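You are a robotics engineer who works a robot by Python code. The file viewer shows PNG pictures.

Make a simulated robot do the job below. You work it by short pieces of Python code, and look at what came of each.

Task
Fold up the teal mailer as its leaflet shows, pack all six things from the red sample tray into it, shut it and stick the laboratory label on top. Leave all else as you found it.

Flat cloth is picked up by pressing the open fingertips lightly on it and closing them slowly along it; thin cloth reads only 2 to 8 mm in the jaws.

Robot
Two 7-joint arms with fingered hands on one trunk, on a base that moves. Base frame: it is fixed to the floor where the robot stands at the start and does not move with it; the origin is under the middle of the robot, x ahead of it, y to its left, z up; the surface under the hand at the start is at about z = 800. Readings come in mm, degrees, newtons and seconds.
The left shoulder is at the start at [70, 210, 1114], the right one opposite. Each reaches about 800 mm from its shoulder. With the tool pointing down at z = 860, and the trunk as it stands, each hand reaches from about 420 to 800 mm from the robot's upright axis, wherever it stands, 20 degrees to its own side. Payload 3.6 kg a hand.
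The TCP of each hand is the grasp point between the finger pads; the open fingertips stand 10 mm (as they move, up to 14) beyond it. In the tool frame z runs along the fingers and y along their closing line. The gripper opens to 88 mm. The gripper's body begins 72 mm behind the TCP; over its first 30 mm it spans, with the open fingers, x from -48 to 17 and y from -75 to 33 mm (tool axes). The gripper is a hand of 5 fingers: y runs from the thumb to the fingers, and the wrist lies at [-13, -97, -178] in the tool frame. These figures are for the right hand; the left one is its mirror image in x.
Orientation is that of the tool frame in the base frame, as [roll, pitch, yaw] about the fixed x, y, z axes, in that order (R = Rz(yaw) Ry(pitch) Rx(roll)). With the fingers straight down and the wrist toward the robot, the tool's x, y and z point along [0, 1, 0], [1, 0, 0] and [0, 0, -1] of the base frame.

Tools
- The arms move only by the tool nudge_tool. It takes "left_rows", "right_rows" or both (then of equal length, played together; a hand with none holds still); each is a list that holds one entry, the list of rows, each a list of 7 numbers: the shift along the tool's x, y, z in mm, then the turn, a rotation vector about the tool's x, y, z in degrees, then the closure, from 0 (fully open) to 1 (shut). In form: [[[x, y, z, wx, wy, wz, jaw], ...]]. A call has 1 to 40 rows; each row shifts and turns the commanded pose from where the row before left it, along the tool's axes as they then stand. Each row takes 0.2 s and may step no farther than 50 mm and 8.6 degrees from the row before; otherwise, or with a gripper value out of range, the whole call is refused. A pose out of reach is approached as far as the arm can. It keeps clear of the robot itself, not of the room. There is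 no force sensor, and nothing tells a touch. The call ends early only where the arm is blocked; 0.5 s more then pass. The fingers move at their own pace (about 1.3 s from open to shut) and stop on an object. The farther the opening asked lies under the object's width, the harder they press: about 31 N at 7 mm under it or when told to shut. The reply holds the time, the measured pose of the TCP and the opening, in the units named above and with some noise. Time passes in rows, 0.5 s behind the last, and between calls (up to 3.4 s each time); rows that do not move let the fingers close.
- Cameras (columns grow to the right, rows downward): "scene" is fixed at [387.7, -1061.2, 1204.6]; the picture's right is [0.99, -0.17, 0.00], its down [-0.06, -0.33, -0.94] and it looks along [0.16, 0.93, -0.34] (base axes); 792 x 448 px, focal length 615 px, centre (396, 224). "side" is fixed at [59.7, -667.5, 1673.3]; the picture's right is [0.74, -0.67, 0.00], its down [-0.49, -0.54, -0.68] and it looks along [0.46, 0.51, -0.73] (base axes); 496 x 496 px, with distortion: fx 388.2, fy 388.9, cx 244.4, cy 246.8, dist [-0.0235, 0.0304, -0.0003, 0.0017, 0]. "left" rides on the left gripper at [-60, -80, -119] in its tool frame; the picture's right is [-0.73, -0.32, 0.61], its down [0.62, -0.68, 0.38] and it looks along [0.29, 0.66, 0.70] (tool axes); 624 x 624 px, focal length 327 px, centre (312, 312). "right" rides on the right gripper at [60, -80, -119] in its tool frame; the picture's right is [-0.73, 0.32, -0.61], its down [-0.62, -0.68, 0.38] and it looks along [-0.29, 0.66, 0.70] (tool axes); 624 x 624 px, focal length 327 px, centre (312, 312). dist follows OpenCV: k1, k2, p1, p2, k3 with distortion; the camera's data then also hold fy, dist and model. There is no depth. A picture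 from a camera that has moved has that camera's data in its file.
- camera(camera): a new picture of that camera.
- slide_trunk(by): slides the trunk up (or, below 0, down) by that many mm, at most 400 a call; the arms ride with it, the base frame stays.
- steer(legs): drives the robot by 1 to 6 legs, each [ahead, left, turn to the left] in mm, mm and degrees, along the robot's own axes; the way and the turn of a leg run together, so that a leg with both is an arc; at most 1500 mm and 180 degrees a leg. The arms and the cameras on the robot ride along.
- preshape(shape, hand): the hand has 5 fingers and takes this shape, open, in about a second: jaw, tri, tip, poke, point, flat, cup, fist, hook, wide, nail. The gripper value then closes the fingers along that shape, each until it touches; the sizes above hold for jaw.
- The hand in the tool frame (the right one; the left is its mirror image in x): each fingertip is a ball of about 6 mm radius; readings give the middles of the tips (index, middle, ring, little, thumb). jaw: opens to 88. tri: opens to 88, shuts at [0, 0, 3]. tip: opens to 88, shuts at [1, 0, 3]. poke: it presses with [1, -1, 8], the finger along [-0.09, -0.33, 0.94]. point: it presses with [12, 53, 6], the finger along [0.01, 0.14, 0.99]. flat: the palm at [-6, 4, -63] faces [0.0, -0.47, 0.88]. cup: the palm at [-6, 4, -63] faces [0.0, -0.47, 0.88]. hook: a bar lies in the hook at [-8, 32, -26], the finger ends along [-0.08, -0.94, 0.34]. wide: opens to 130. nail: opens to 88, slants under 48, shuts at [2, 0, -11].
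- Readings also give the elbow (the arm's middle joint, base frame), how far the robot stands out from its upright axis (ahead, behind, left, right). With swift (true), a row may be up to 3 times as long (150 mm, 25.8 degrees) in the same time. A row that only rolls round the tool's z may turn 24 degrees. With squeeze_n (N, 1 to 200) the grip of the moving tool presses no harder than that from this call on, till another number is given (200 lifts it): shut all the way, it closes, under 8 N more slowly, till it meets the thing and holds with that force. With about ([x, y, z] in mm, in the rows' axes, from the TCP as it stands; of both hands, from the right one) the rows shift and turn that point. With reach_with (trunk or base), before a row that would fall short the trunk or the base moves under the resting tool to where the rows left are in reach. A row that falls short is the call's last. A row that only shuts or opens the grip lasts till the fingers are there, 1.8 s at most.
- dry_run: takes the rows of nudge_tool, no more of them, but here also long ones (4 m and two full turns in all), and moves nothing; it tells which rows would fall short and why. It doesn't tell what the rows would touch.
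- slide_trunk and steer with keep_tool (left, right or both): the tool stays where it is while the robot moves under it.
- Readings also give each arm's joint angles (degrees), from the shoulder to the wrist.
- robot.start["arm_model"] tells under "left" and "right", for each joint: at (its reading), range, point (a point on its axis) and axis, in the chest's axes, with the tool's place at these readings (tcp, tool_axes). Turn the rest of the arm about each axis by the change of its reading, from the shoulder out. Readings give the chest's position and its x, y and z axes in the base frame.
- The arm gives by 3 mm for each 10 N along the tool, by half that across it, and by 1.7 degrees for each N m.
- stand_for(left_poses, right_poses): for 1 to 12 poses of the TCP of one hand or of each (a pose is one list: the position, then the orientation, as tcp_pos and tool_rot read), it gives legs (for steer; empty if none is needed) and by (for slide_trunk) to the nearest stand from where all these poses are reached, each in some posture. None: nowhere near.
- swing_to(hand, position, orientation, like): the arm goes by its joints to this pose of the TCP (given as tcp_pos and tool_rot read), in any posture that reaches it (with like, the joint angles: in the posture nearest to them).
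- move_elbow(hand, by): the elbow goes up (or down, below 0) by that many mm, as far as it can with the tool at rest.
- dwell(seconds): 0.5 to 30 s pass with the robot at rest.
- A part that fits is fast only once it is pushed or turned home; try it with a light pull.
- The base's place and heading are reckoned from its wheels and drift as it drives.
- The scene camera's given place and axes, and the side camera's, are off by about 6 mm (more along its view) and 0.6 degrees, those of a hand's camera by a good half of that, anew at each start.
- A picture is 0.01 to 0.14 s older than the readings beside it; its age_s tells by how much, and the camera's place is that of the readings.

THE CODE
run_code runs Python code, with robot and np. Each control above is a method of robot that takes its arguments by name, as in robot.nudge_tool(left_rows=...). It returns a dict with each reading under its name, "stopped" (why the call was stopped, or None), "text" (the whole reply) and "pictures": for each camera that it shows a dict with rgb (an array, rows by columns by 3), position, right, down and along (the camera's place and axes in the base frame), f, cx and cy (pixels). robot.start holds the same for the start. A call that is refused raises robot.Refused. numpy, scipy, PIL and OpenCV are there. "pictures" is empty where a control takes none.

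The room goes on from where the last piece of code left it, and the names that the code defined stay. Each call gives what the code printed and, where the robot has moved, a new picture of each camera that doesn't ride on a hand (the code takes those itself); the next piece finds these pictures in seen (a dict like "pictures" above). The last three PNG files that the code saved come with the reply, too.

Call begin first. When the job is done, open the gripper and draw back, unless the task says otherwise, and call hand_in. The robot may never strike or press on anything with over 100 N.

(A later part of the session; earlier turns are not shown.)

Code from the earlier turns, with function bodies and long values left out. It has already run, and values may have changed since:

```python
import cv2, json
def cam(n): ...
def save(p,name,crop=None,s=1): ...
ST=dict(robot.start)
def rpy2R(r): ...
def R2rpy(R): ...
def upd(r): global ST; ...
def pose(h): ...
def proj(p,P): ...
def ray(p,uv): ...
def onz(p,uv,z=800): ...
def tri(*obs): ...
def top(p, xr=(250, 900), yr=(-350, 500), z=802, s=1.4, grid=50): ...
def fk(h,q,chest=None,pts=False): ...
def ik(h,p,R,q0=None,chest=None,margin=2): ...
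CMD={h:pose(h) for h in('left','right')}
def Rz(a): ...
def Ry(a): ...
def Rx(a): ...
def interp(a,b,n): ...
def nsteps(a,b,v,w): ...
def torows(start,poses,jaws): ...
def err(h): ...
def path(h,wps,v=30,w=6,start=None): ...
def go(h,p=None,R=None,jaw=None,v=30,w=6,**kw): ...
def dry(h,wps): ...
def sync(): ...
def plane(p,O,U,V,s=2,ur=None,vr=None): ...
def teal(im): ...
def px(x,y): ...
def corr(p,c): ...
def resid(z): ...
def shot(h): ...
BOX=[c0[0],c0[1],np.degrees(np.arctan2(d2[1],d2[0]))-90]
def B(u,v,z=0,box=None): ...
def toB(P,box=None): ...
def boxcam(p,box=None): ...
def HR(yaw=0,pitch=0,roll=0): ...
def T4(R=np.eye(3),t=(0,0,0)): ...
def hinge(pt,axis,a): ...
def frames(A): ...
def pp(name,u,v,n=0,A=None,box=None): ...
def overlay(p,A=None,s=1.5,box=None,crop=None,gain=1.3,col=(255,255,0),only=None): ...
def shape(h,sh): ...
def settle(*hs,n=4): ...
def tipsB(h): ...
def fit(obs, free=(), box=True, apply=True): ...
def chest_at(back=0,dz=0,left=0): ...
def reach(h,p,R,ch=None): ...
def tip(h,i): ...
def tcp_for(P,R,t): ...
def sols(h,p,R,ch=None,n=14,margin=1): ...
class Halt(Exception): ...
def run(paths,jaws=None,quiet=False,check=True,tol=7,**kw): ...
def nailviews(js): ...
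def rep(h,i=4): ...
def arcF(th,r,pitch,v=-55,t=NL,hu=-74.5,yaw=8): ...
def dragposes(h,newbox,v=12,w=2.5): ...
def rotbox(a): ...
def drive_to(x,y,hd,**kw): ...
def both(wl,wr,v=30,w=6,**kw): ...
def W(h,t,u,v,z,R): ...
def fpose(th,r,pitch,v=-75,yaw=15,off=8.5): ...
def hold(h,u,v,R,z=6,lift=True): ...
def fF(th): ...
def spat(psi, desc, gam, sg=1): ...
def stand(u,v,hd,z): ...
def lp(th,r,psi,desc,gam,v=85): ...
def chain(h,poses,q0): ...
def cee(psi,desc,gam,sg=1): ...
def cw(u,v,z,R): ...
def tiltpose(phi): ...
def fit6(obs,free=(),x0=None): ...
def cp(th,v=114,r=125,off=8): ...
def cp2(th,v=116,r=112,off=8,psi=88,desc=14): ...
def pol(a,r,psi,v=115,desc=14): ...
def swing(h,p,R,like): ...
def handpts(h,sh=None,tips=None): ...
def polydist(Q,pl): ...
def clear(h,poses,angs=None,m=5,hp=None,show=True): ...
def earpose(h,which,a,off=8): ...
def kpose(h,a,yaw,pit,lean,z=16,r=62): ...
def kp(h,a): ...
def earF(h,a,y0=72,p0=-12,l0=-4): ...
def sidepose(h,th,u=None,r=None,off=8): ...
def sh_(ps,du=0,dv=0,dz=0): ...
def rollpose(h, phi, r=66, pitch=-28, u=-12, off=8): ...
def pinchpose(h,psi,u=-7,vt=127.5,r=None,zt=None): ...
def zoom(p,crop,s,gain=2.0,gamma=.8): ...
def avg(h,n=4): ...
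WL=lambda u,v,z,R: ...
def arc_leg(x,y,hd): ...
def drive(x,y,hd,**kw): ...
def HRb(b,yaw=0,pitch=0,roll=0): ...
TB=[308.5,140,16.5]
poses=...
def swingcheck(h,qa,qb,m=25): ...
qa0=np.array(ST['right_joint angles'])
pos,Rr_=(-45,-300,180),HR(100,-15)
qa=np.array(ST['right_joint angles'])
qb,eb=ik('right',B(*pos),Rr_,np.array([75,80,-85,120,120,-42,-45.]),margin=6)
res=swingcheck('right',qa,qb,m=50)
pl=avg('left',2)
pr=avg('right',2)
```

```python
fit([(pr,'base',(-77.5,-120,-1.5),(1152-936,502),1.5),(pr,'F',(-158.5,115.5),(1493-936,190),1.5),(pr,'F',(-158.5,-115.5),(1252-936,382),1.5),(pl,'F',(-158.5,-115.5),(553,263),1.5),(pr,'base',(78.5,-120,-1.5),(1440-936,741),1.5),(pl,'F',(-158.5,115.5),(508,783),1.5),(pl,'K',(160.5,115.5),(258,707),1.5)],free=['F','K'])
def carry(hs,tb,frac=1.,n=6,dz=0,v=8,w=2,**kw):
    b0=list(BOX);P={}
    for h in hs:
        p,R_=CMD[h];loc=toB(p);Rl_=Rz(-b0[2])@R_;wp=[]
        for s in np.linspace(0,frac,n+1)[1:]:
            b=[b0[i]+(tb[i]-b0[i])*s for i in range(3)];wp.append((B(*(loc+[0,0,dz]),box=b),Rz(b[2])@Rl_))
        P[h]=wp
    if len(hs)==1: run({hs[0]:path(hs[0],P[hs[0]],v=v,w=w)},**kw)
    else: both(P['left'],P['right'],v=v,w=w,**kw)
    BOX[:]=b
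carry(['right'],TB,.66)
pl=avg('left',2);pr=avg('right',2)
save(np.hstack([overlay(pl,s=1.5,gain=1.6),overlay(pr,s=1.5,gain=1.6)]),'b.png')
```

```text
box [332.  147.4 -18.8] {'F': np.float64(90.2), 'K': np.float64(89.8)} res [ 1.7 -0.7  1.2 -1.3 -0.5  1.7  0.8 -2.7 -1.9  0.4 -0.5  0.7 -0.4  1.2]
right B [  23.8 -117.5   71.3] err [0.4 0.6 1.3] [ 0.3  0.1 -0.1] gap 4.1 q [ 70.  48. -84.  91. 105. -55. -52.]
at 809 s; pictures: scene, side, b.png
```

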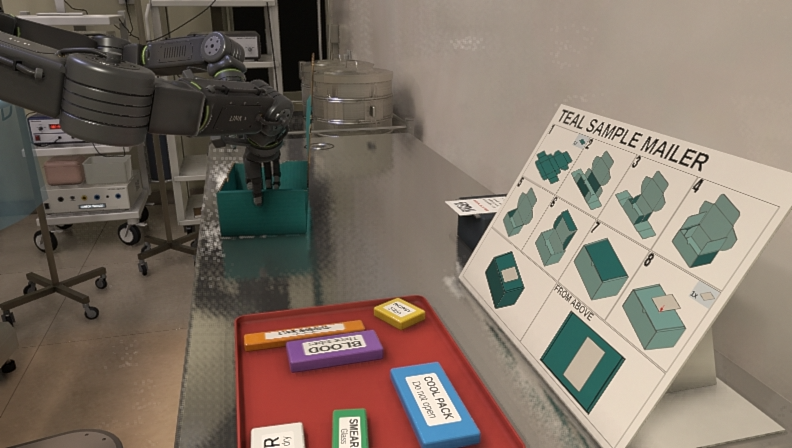

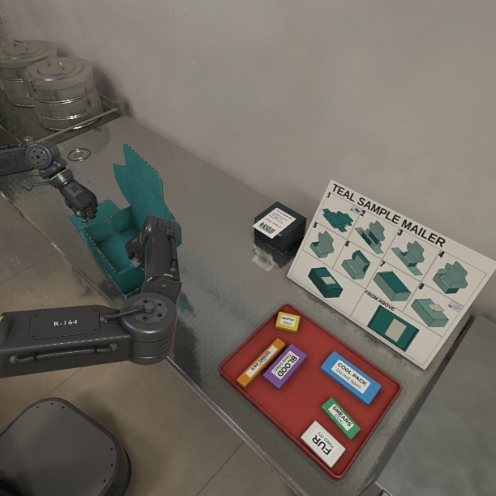

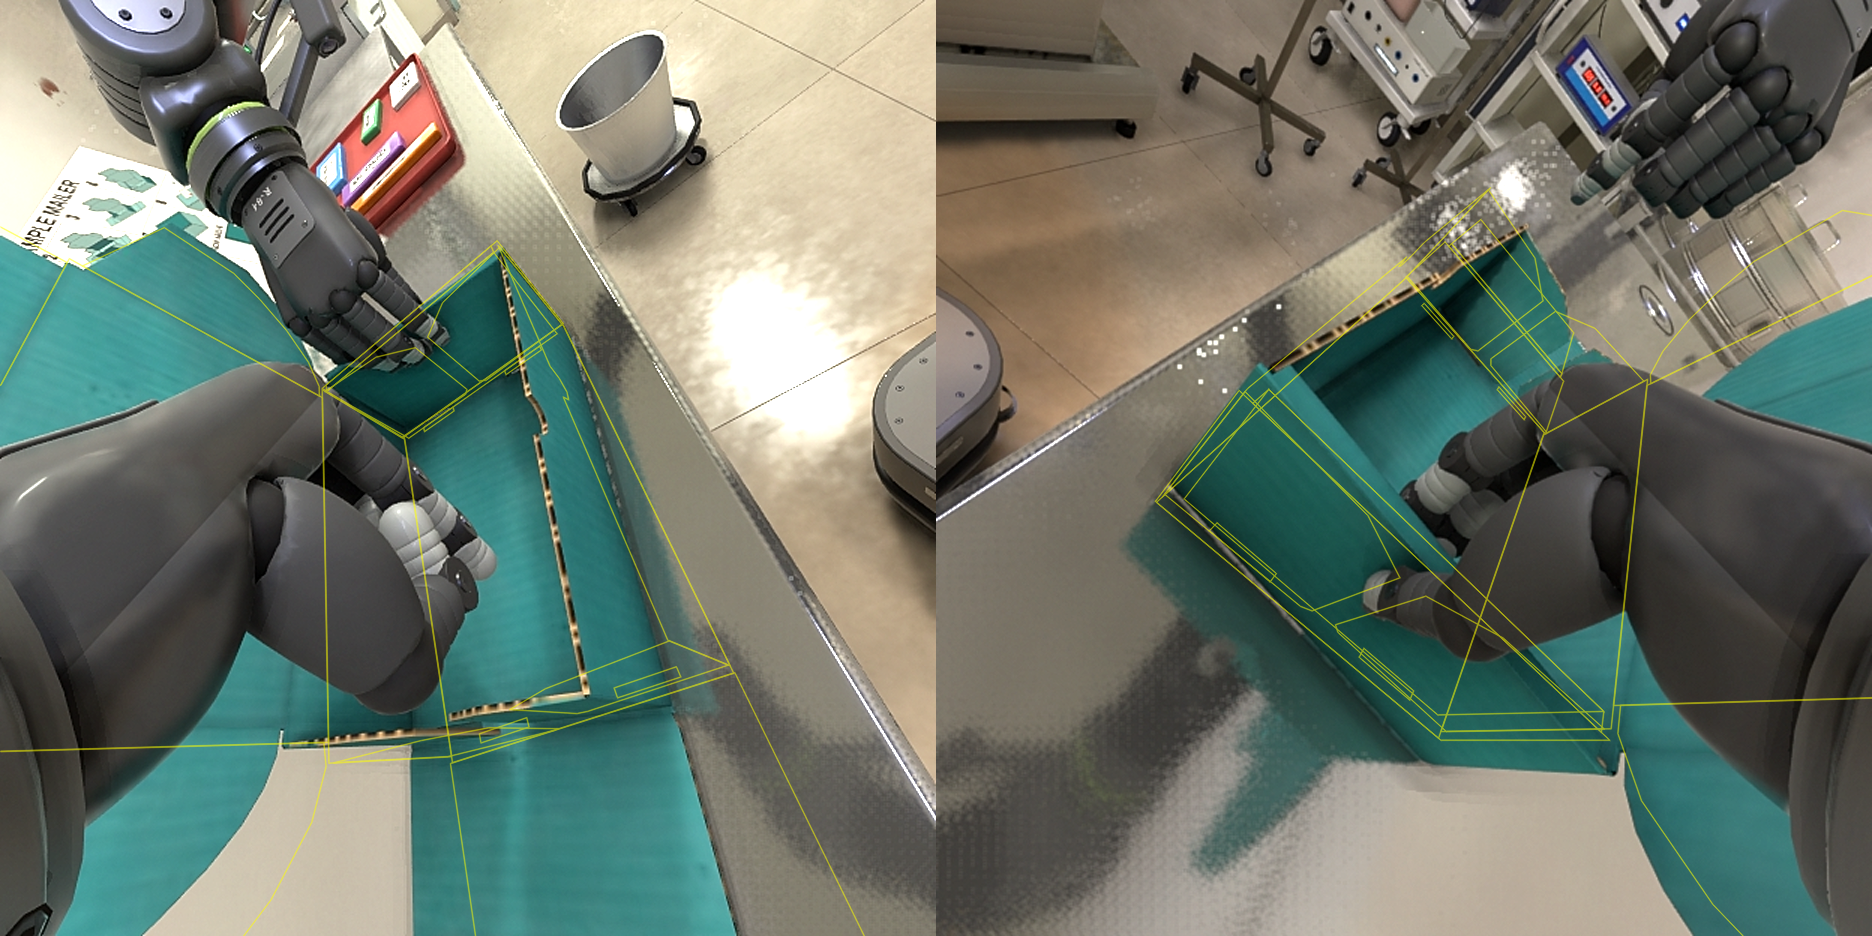

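```python
fit([(pr,'base',(-77.5,-120,-1.5),(1168-936,487),1.5),(pr,'F',(-158.5,115.5),(1526-936,228),1.5),(pr,'F',(-158.5,-115.5),(1273-936,367),1.5),(pl,'F',(-158.5,-115.5),(503,260),1.5),(pr,'base',(78.5,-120,-1.5),(1424-936,765),1.5),(pl,'F',(-158.5,115.5),(587,694),1.5),(pl,'K',(160.5,115.5),(283,745),1.5)],free=['F','K'])
print(toB(CMD['right'][0]),R2rpy(CMD['right'][1]))
try: carry(['right'],TB,1.0)
except Halt as e: print(e)
pl=avg('left',2);pr=avg('right',2)
save(np.hstack([overlay(pl,s=1.5,gain=1.6),overlay(pr,s=1.5,gain=1.6)]),'b.png')
```

```text
box [330.8 142.2  -3.2] {'F': np.float64(90.7), 'K': np.float64(87.7)} res [ 0.2 -0.9  1.  -0.6 -2.3  2.3 -0.6 -3.6  0.2  0.7 -0.1  2.4  0.3  1.6]
[  -7.9 -114.9   70. ] [ 180.     0.  -170.2]
right B [   8.  -112.9   70.1] err [-1.1  1.4  0.1] [ 0.3  0.1 -0.1] gap 4.6 q [ 70.  40. -80.  75. 113. -71. -77.]
at 812 s; pictures: scene, side, b.png
```

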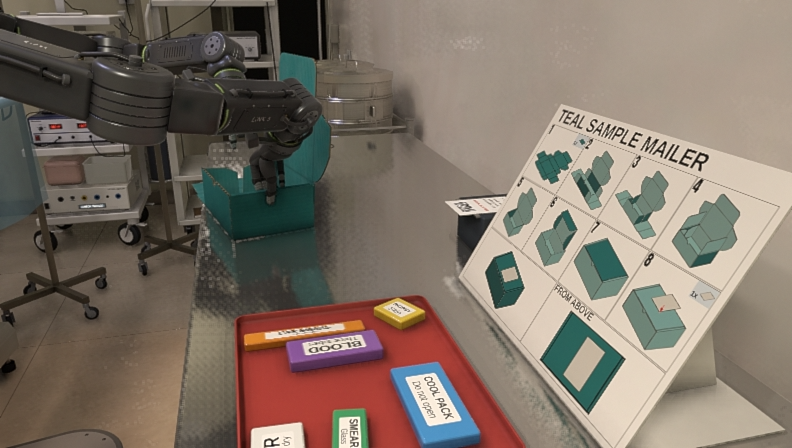

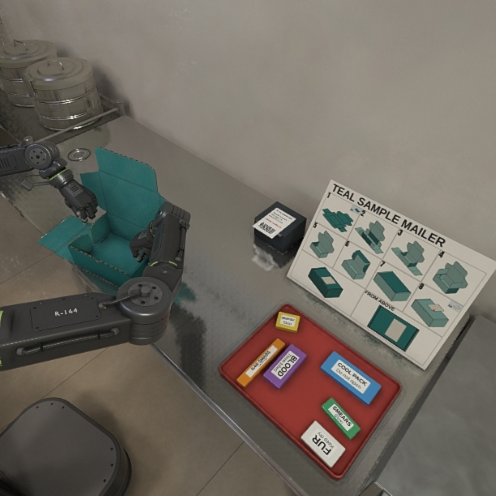

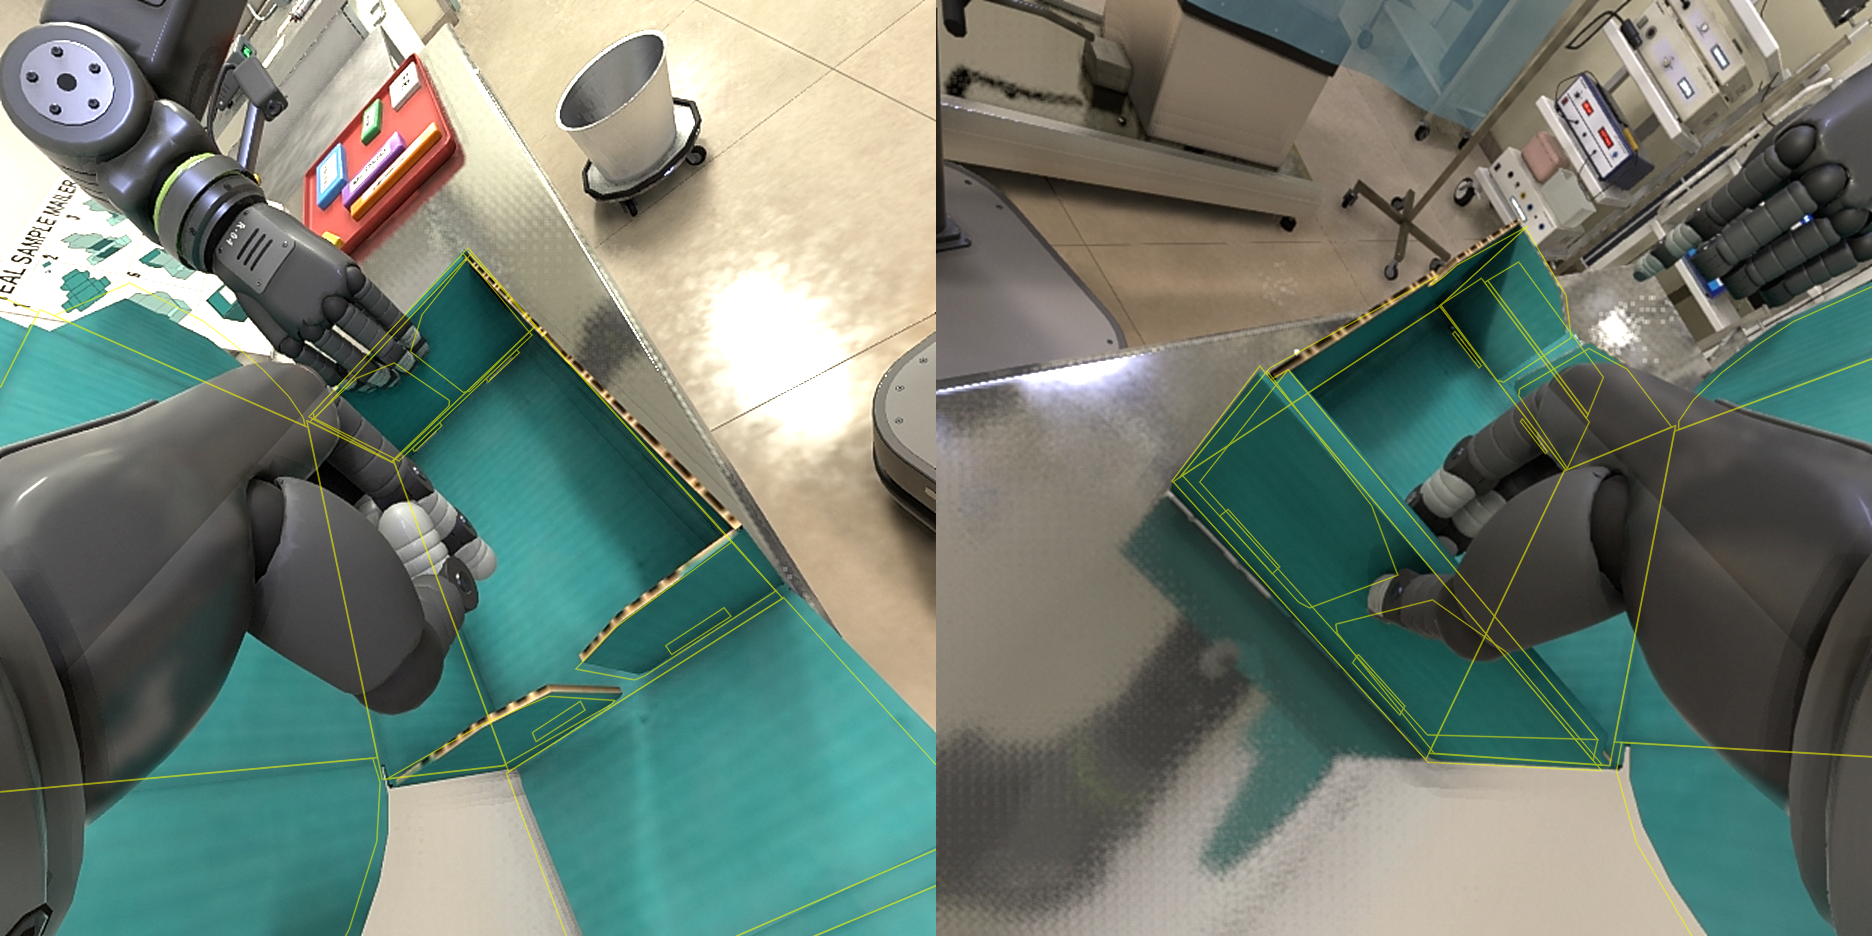

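```python
go('right',jaw=1-34/88,squeeze_n=200);upd(robot.dwell(seconds=.8))
go('right',CMD['right'][0]+[0,0,55],v=12)
run({'left':path('left',[WL(-90,190,130,HR(-70,-10))],v=25)})
Rr=HR(90,0)
go('right',B(-10,5,125),Rr,v=25,jaw=0.0)
pl=avg('left',2);pr=avg('right',2)
save(np.hstack([overlay(pl,s=1.5,gain=1.6),overlay(pr,s=1.5,gain=1.6)]),'b.png')
```

```text
right B [  -8.5 -113.2   69.6] err [-1.   1.4 -0.4] [ 0.2  0.1 -0.1] gap 34.4 q [ 70.  40. -80.  75. 113. -71. -77.]
right B [  -8.5 -115.9  125.5] err [-0.2 -1.1  0.5] [ 0.2  0.1 -0.1] gap 34.4 q [ 80.  42. -85.  79. 118. -73. -73.]
left B [-89.2 196.1 133.4] err [0.  1.3 0. ] [ 0.1 -0.4  0.4] gap 0.0 q [ 55.  65. -63. 117.  96. -48. -30.]
right B [ -9.   7. 124.] err [ 0.4  2.2 -1. ] [ 0.5 -0.   0.1] gap 81.4 q [ 81.  31. -90.  84. 109. -56. -46.]
at 820 s; pictures: scene, side, b.png
```

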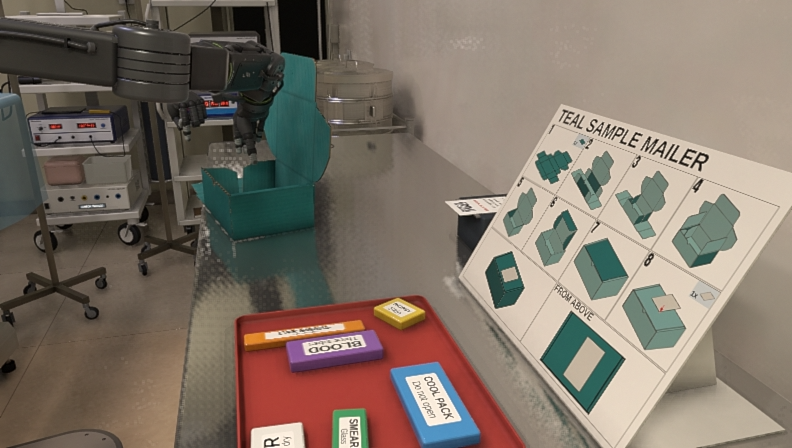

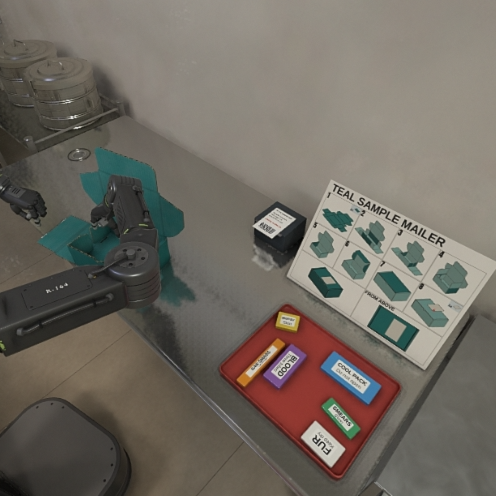

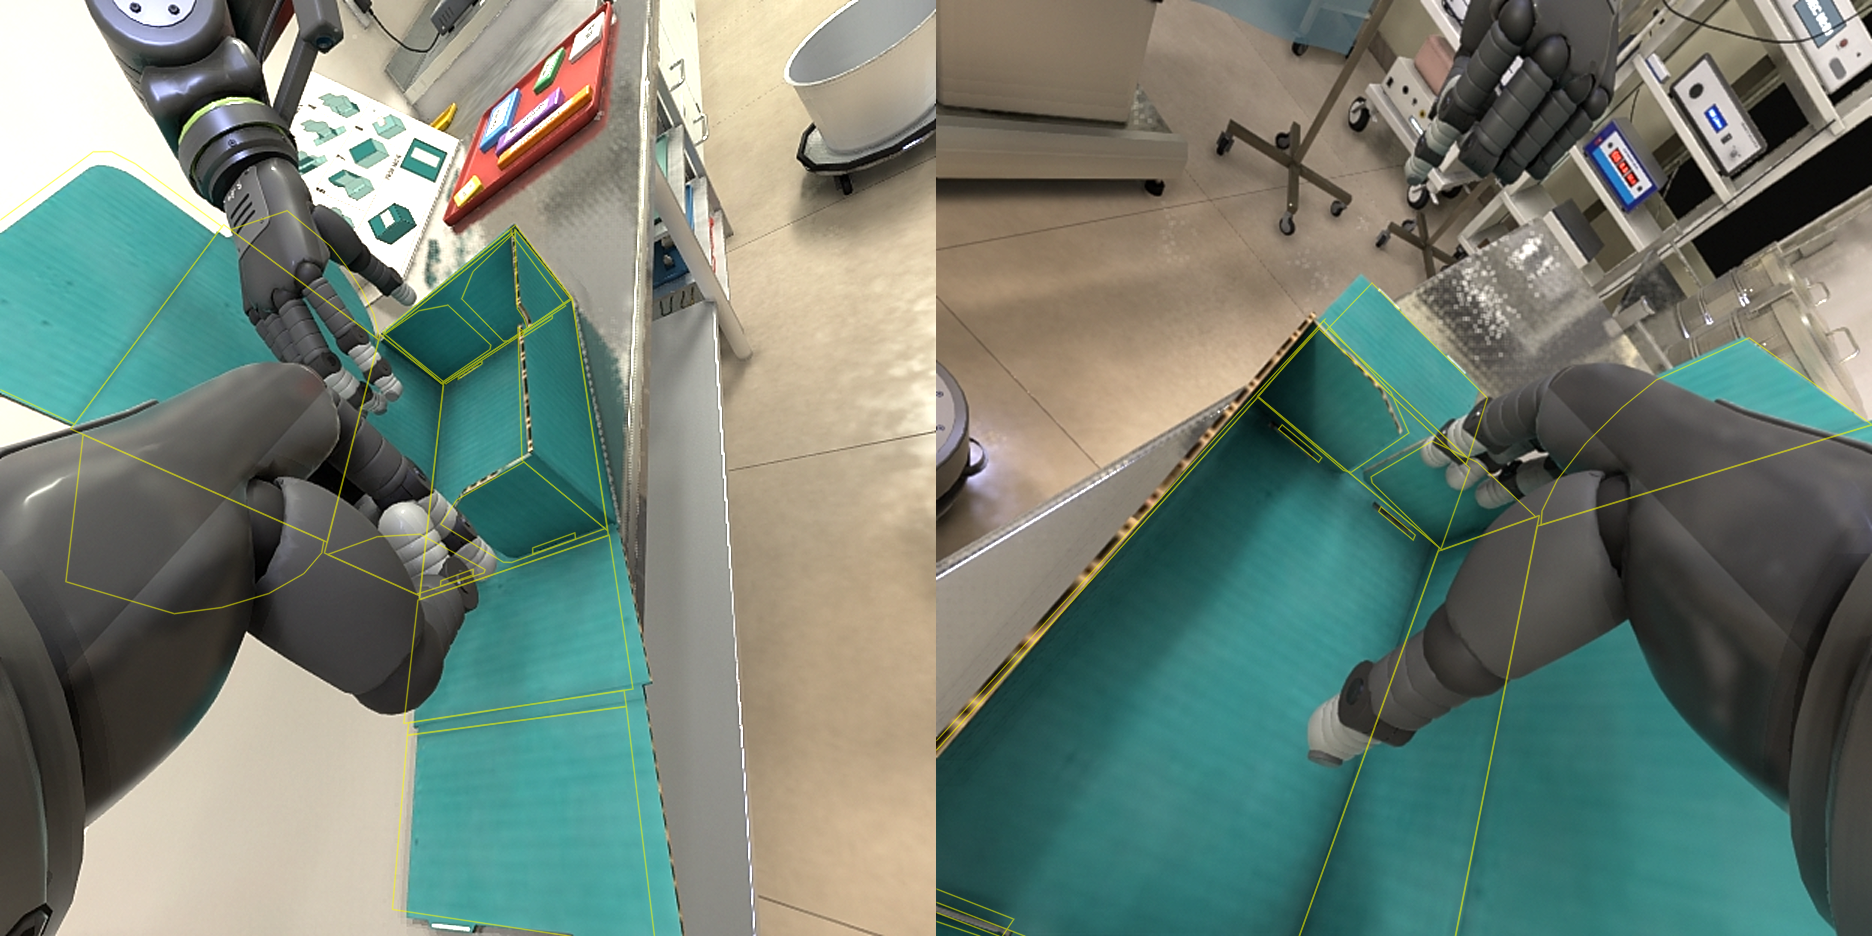

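```python
fit([(pl,'F',(-158.5,-115.5),(516,234),1.5),(pl,'F',(-158.5,115.5),(529,455),1.5),(pl,'SL',(-77.5,201,1.5),(648,682),1.5),(pl,'SL2',(71,288.5,1.5),(409,914),1.5),(pr,'F',(-158.5,115.5),(1313-936,316),1.5),(pr,'SL2',(-71,288.5,1.5),(1361-936,274),1.5),(pl,'base',(-78.5,118.5,-1.5),(614,524),1.5)],free=['F','SL'])
for p,uv in [(pl,(640,560)),(pl,(636,400)),(pr,(1100-936,478)),(pr,(1480-936,250))]: print(toB(onz(p,np.array(uv)/1.5,800)))
Rr=HR(90,0)
go('right',B(-10,5,24),Rr,v=22);go('right',B(-10,5,5),v=6,tol=11)
shape('left','jaw')
s0=sidepose('left',0)
wp=[sh_(s0,-90,50,150),sh_(s0,-90,50,40),sh_(s0,-40,0,-6),sh_(s0,1,0,-6)]+[sidepose('left',t) for t in [10,30,50,70,88]]+[rollpose('left',t) for t in [0,45,90]]+[pinchpose('left',t)[0] for t in [120,150,180]]
P=path('left',wp[:1],v=30,w=10)
for c in chain('left',P+wp[1:],np.array(ST['left_joint angles'])): print(c)
```

```text
box [307.7 139.2  18.3] {'F': np.float64(90.8), 'SL': np.float64(-1.1)} res [-2.7 -2.8  0.2 -2.  -0.8 -1.5 -0.7  0.9  1.5 -0.5 -0.4  2.   3.2  2.9]
[-86.3 141.5   0. ]
[-107.3   31.7    0. ]
[-102.2   28.     0. ]
[ 10.5 493.5   0. ]
right B [-9.7  6.6 24.2] err [-0.2  1.6  0.2] [0.  0.2 0.2] gap 81.4 q [ 71.  28. -91.  75. 107. -51. -56.]
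right B [-10.    5.1  11.5] err [-0.   0.1  6.5] [ 0.9 -0.   0.2] gap 80.6 q [ 69.  27. -91.  74. 107. -50. -59.]
(array([ 50.,  72., -64., 122.,  94., -34., -30.]), np.float64(0.0), array([-359.,  545.,  305.]), array([-147.,  345.,  273.]))
(array([ 44.,  80., -66., 126.,  91., -19., -29.]), np.float64(0.0), array([-391.,  558.,  321.]), array([-183.,  364.,  252.]))
(array([ 32.,  85., -61., 129.,  73.,  -3., -15.]), np.float64(0.0), array([-417.,  565.,  334.]), array([-218.,  379.,  227.]))
(array([ 27.,  89., -66., 131.,  94.,  14., -39.]), np.float64(0.0), array([-430.,  568.,  347.]), array([-251.,  389.,  201.]))
(array([ 22.,  90., -70., 131.,  89.,  30., -37.]), np.float64(0.0), array([-436.,  569.,  349.]), array([-280.,  395.,  173.]))
(array([ 18.,  89., -74., 130.,  86.,  45., -38.]), np.float64(0.0), array([-438.,  569.,  342.]), array([-307.,  397.,  145.]))
(array([ 14.,  86., -77., 127.,  84.,  59., -38.]), np.float64(0.0), array([-438.,  567.,  327.]), array([-329.,  396.,  116.]))
(array([ 11.,  83., -79., 124.,  82.,  71., -38.]), np.float64(0.0), array([-438.,  563.,  307.]), array([-348.,  391.,   88.]))
(array([-15.,  76., -53., 120.,  77.,  77., -36.]), np.float64(0.0), array([-464.,  555.,  274.]), array([-362.,  384.,   61.]))
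(array([-11.,  58., -57.,  94.,  66.,  77., -26.]), np.float64(0.0), array([-477.,  510.,  188.]), array([-362.,  384.,  -49.]))
(array([ -1.,  44., -59.,  80.,  63.,  72., -24.]), np.float64(0.0), array([-449.,  456.,  132.]), array([-312.,  334.,  -95.]))
(array([  4.,  41., -59.,  75.,  63.,  69., -21.]), np.float64(0.0), array([-426.,  445.,  126.]), array([-271.,  334.,  -95.]))
(array([  4.,  48., -58.,  84.,  65.,  64., -22.]), np.float64(0.0), array([-427.,  472.,  148.]), array([-263.,  347.,  -60.]))
(array([ 12.,  59., -62.,  93.,  58.,  53.,  -9.]), np.float64(0.0), array([-405.,  510.,  197.]), array([-224.,  385.,    4.]))
(array([ 36.,  66., -75.,  93.,  32.,  43.,  26.]), np.float64(0.0), array([-363.,  529.,  253.]), array([-152.,  419.,   83.]))
(array([ 66.,  59., -94.,  84.,   1.,  50.,  63.]), np.float64(0.0), array([-292.,  506.,  295.]), array([-51., 406., 163.]))
(array([  79.,   49., -102.,   78.,  -10.,   55.,   76.]), np.float64(0.0), array([-242.,  471.,  322.]), array([  3., 354., 213.]))
(array([  85.,   49., -107.,   81.,  -16.,   51.,   83.]), np.float64(0.0), array([-236.,  468.,  345.]), array([  6., 339., 244.]))
(array([  83.,   43., -107.,   81.,  -16.,   45.,   84.]), np.float64(0.0), array([-217.,  444.,  336.]), array([  6., 288., 229.]))
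(array([  77.,   37., -105.,   76.,  -16.,   42.,   80.]), np.float64(0.0), array([-207.,  419.,  307.]), array([  6., 260., 184.]))
(array([  85.,   33., -116.,   78.,  -22.,   37.,   90.]), np.float64(0.0), array([-191.,  401.,  336.]), array([  6., 235., 197.]))
(array([  94.,   28., -127.,   79.,  -27.,   34.,  100.]), np.float64(0.0), array([-179.,  379.,  372.]), array([  6., 214., 216.]))
(array([  97.,   27., -131.,   80.,  -29.,   34.,  104.]), np.float64(0.0), array([-177.,  373.,  386.]), array([  6., 213., 223.]))
at 826 s; pictures: scene, side
```

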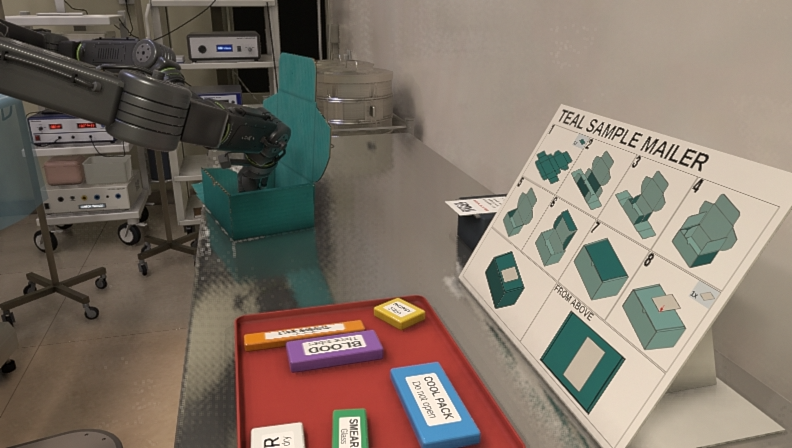

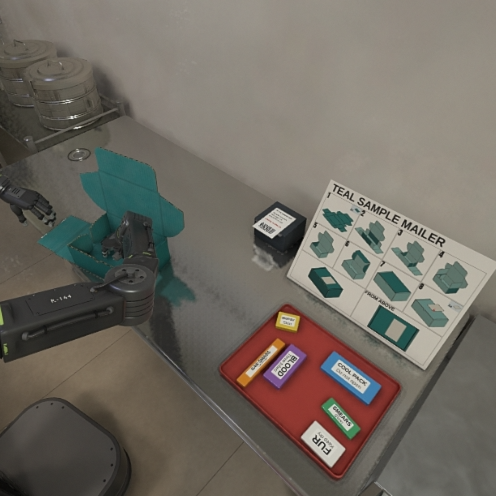

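```python
run({'left':path('left',[sh_(s0,-90,50,150),sh_(s0,-90,50,40)],v=25,w=6)})
run({'left':path('left',[sh_(s0,-40,0,-6)],v=20)})
print(tipsB('left'))
pl=shot('left');im=overlay(pl,s=1.6,gain=1.6)
for v in [240,272,301,330]:
    for u,c in [(-50+.255*(v-272),(255,0,0))]:
        x=proj(pl,B(u,v,-12))*1.6;cv2.circle(im,(int(x[0]),int(x[1])),3,c,-1)
        x=proj(pl,B(u,v,0))*1.6;cv2.circle(im,(int(x[0]),int(x[1])),3,(0,255,0),-1)
save(im,'a.png')
```

```text
left B [-170.3  329.3  -13.5] err [-0.5 -1.1 -1.4] [-0.1 -0.2  0.3] gap 81.9 q [-31.  39. -18.  93.  38.  59. -10.]
left B [-119.5  278.6  -60.8] err [ 0.6 -1.5 -2.7] [-0.1 -0.2  0.2] gap 81.9 q [-17.  29. -26.  79.  33.  58. -10.]
[[-103.6  270.7  -15.9]
 [ -99.6  283.8  -13.5]
 [ -99.9  298.   -13.6]
 [-112.8  315.6   -9.9]
 [-133.8  282.1 -108.7]]
at 835 s; pictures: scene, side, a.png
```

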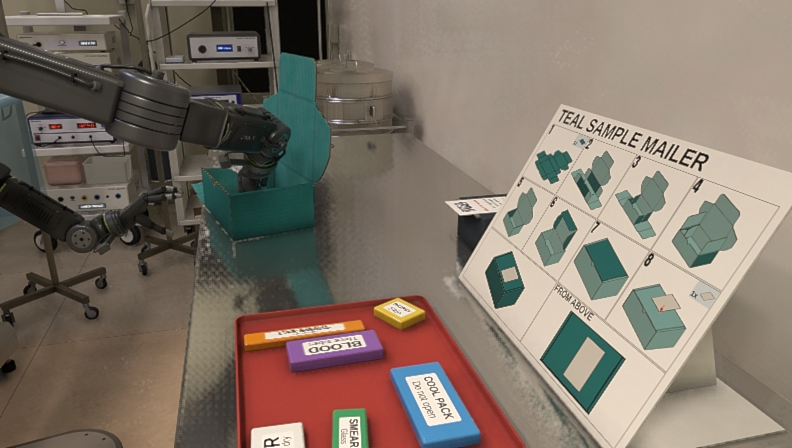

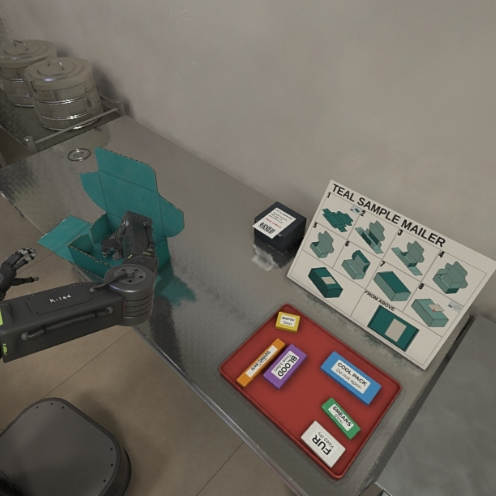

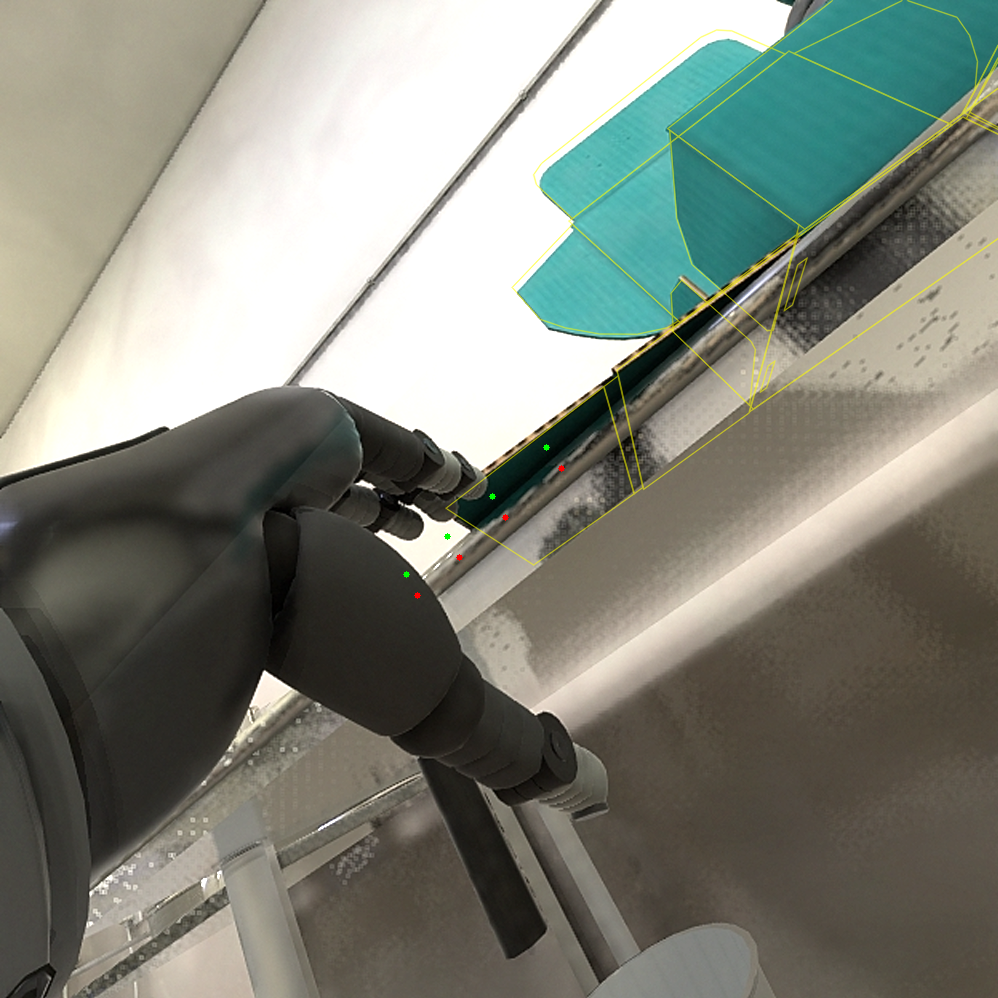

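```python
run({'left':path('left',[sh_(s0,1,0,-5)],v=12)})
ths=[0,5,10,15,20,25,30,35]
dry('left',[sidepose('left',t) for t in ths+[45,55,65,75,85,90]])
run({'left':path('left',[sidepose('left',t) for t in ths],v=8,w=3)})
pl=shot('left');a=overlay(pl,{'SL':35},s=1.4,gain=1.6);pr=shot('right');b=overlay(pr,{'SL':35},s=1.4,gain=1.6)
save(np.hstack([a,b]),'a.png')
```

```text
left B [-80.1 279.7 -57.7] err [-1.3 -1.  -0.6] [-0.1 -0.2  0.2] gap 81.9 q [-10.  28. -26.  75.  33.  55.  -8.]
every row is in reach
left fingertips at the last pose, as now bent (base frame): [[253.0, 254.0, 948.0], [267.0, 257.0, 949.0], [280.0, 263.0, 952.0], [290.0, 278.0, 964.0], [233.0, 333.0, 893.0]]
left B [-58.8 264.8  37.4] err [-1.9  0.1 -0.6] [ 0.1 -0.   0.2] gap 81.8 q [ -3.  53. -35.  94.  31.  40.  12.]
at 842 s; pictures: scene, side, a.png
```

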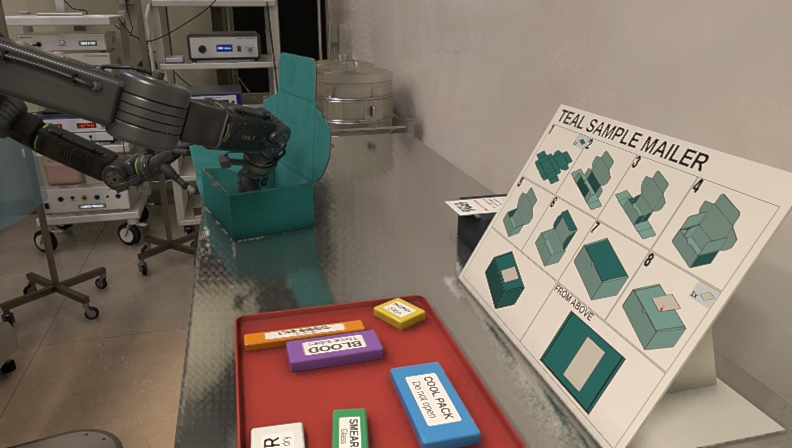

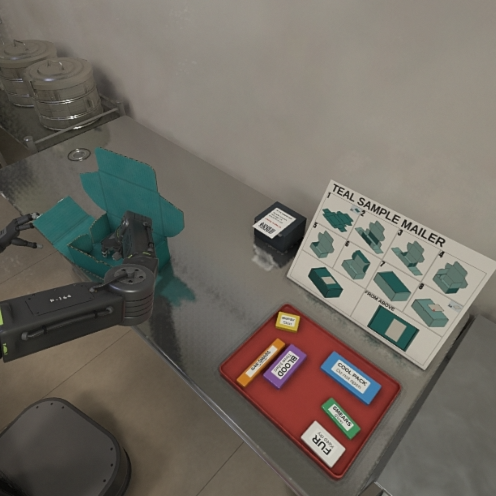

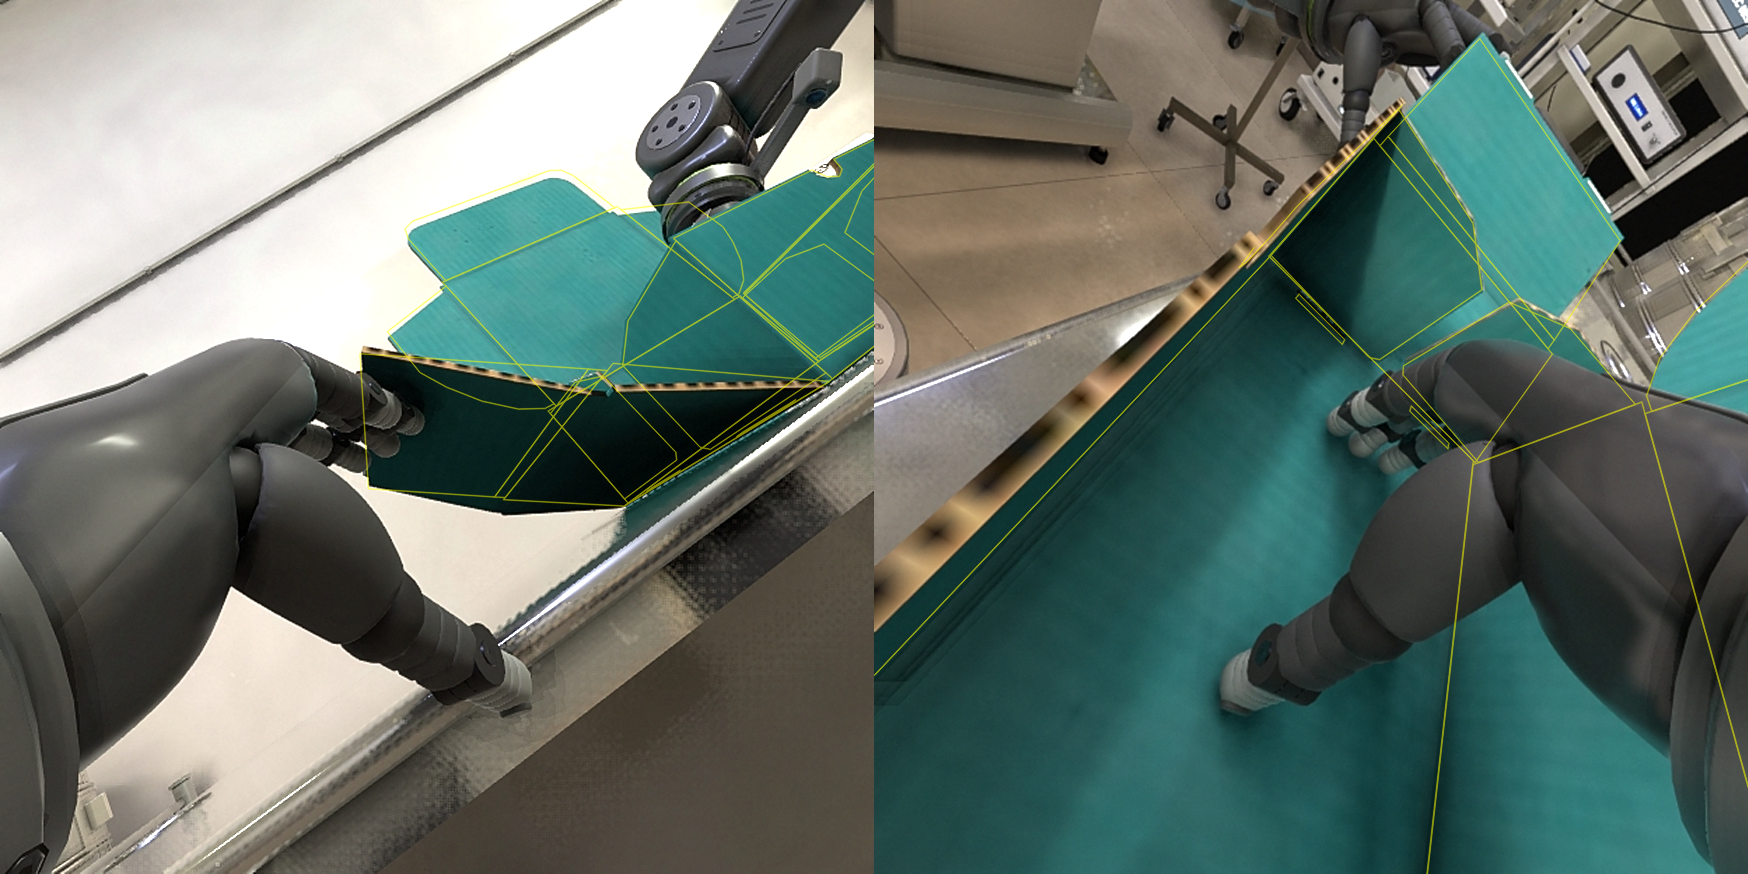

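```python
run({'left':path('left',[sidepose('left',t) for t in [40,45,50,55,60,65]],v=10,w=4)})
pl=shot('left');a=overlay(pl,{'SL':65},s=1.3,gain=1.6)
run({'left':path('left',[sidepose('left',t) for t in [70,75,80,85]],v=8,w=4)})
pl=shot('left');c=overlay(pl,{'SL':85},s=1.3,gain=1.6);pr=shot('right');b=overlay(pr,{'SL':85},s=1.4,gain=1.8)
save(np.hstack([a,c]),'a.png');save(b,'b.png')
```

```text
left B [-30.  223.7  97.1] err [-0.1  0.9 -1.3] [-0.  -0.   0.1] gap 79.7 q [ 44.  61. -68.  88.  -7.  46.  66.]
left B [ -9.9 179.6 122.3] err [ 0.  -0.8  0. ] [-0.3 -0.2  0. ] gap 82.4 q [ 64.  50. -80.  78. -27.  58.  86.]
at 850 s; pictures: scene, side, a.png, b.png
```

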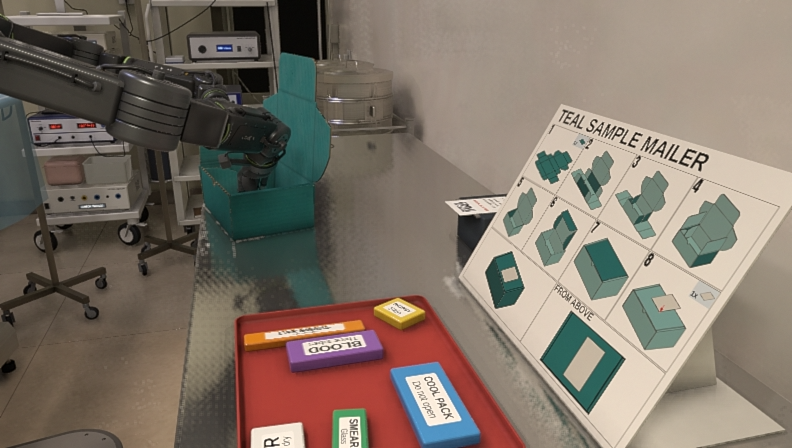

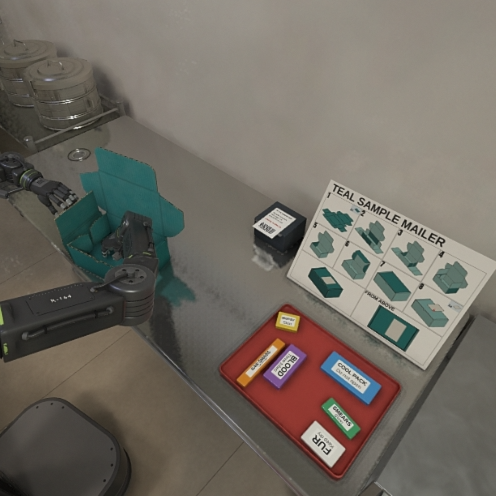

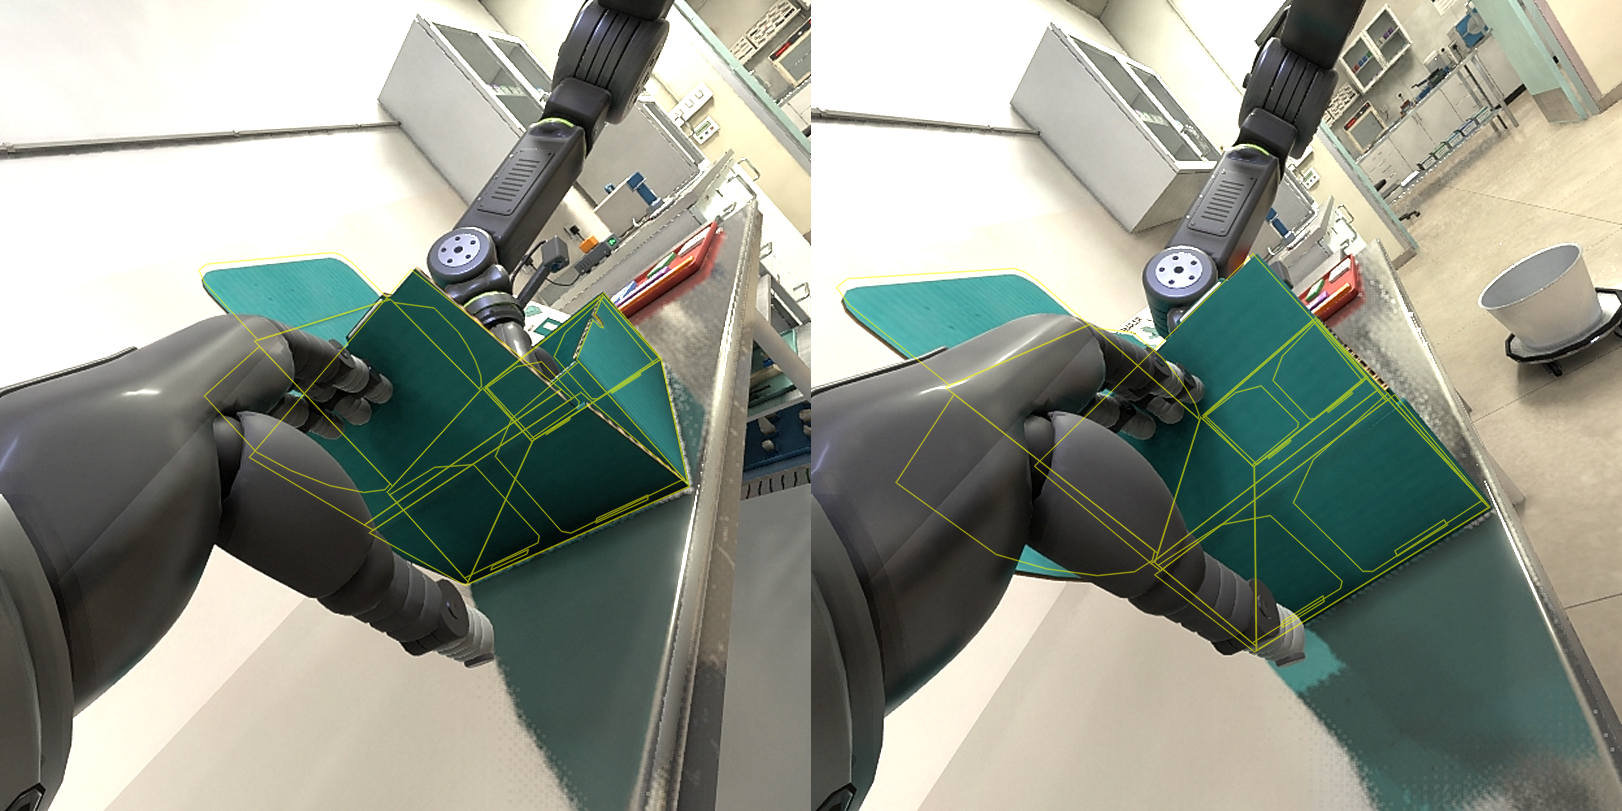

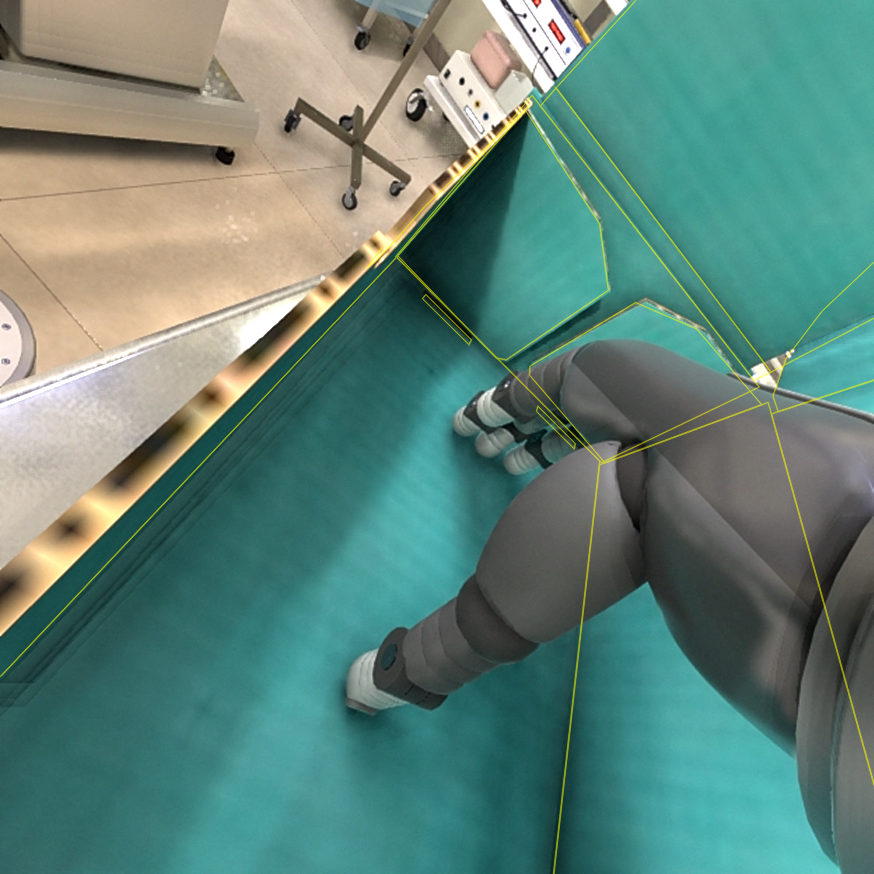

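```python
clear('right',[(B(-10,-42,10),Rr),(B(-10,-42,26),Rr)],m=14)
run({'left':path('left',[sidepose('left',t) for t in [80,70,60,50,45,41]],v=14,w=5)})
hold('right',-10,-42,Rr,z=5)
run({'left':path('left',[sidepose('left',t) for t in [45,50,55,60,65,70,75,80,85,88]],v=14,w=5)})
run({'left':path('left',[rollpose('left',t) for t in [0,15,30,45]],v=6,w=4)})
print(tipsB('left').ravel(),tipsB('right').ravel())
pl=shot('left');pr=shot('right')
A={'SL':90,'SL1':25,'SL2':20}
save(np.hstack([overlay(pl,A,s=1.4,gain=1.7),overlay(pr,A,s=1.4,gain=1.7)]),'a.png')
```

```text
right 2 poses; middle_tip/base:-2.1@0, index_tip/base:-1.4@0, thumb_tip/base:-1.0@0, ring_tip/base:0.0@0, middle_tip/table:0.9@0, index_tip/table:1.6@0, thumb_tip/table:2.0@0, ring_tip/table:3.0@0, middle/base:3.2@0, index/base:3.8@0, thumb/base:4.4@0, ring/base:5.3@0, middle/table:6.2@0, index/table:6.8@0, thumb/table:7.4@0, ring/table:8.3@0, flange/SR1:8.8@0, flange/SR2:8.8@0, flange/SR:10.0@0, thumb_tip/SR2:10.8@1, thumb/SR2:11.6@1, thumb_tip/eFR:13.6@0
left B [-54.3 255.7  51. ] err [-0.3 -2.4 -0.8] [-0.3 -0.3  0. ] gap 82.4 q [  5.  58. -42.  95.  28.  39.  21.]
right B [ -8.6 -40.5  11.6] err [0.8 1.9 6.6] [1. 0. 0.] gap 84.7 q [ 68.  33. -89.  74. 110. -53. -64.]
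left B [-10.6 172.3 122.2] err [-0.7 -0.7 -0.9] [-0.2 -0.3  0. ] gap 82.1 q [ 65.  50. -81.  79. -27.  57.  86.]
left B [ -6.3 118.9 116.9] err [ 0.3  0.4 -0.5] [-0.1 -0.3  0. ] gap 82.7 q [ 71.  44. -86.  82. -35.  49.  96.]
[-10.9  74.3 138.8   2.2  73.3 138.5  16.5  75.2 140.4  31.   84.2 154.4  -5.6 162.8  92.7] [-15.4   7.5   9.8   0.3   9.    8.4  13.2   7.8  11.4  27.1   5.7  28.9  -9.  -92.3   9.1]
at 867 s; pictures: scene, side, a.png
```

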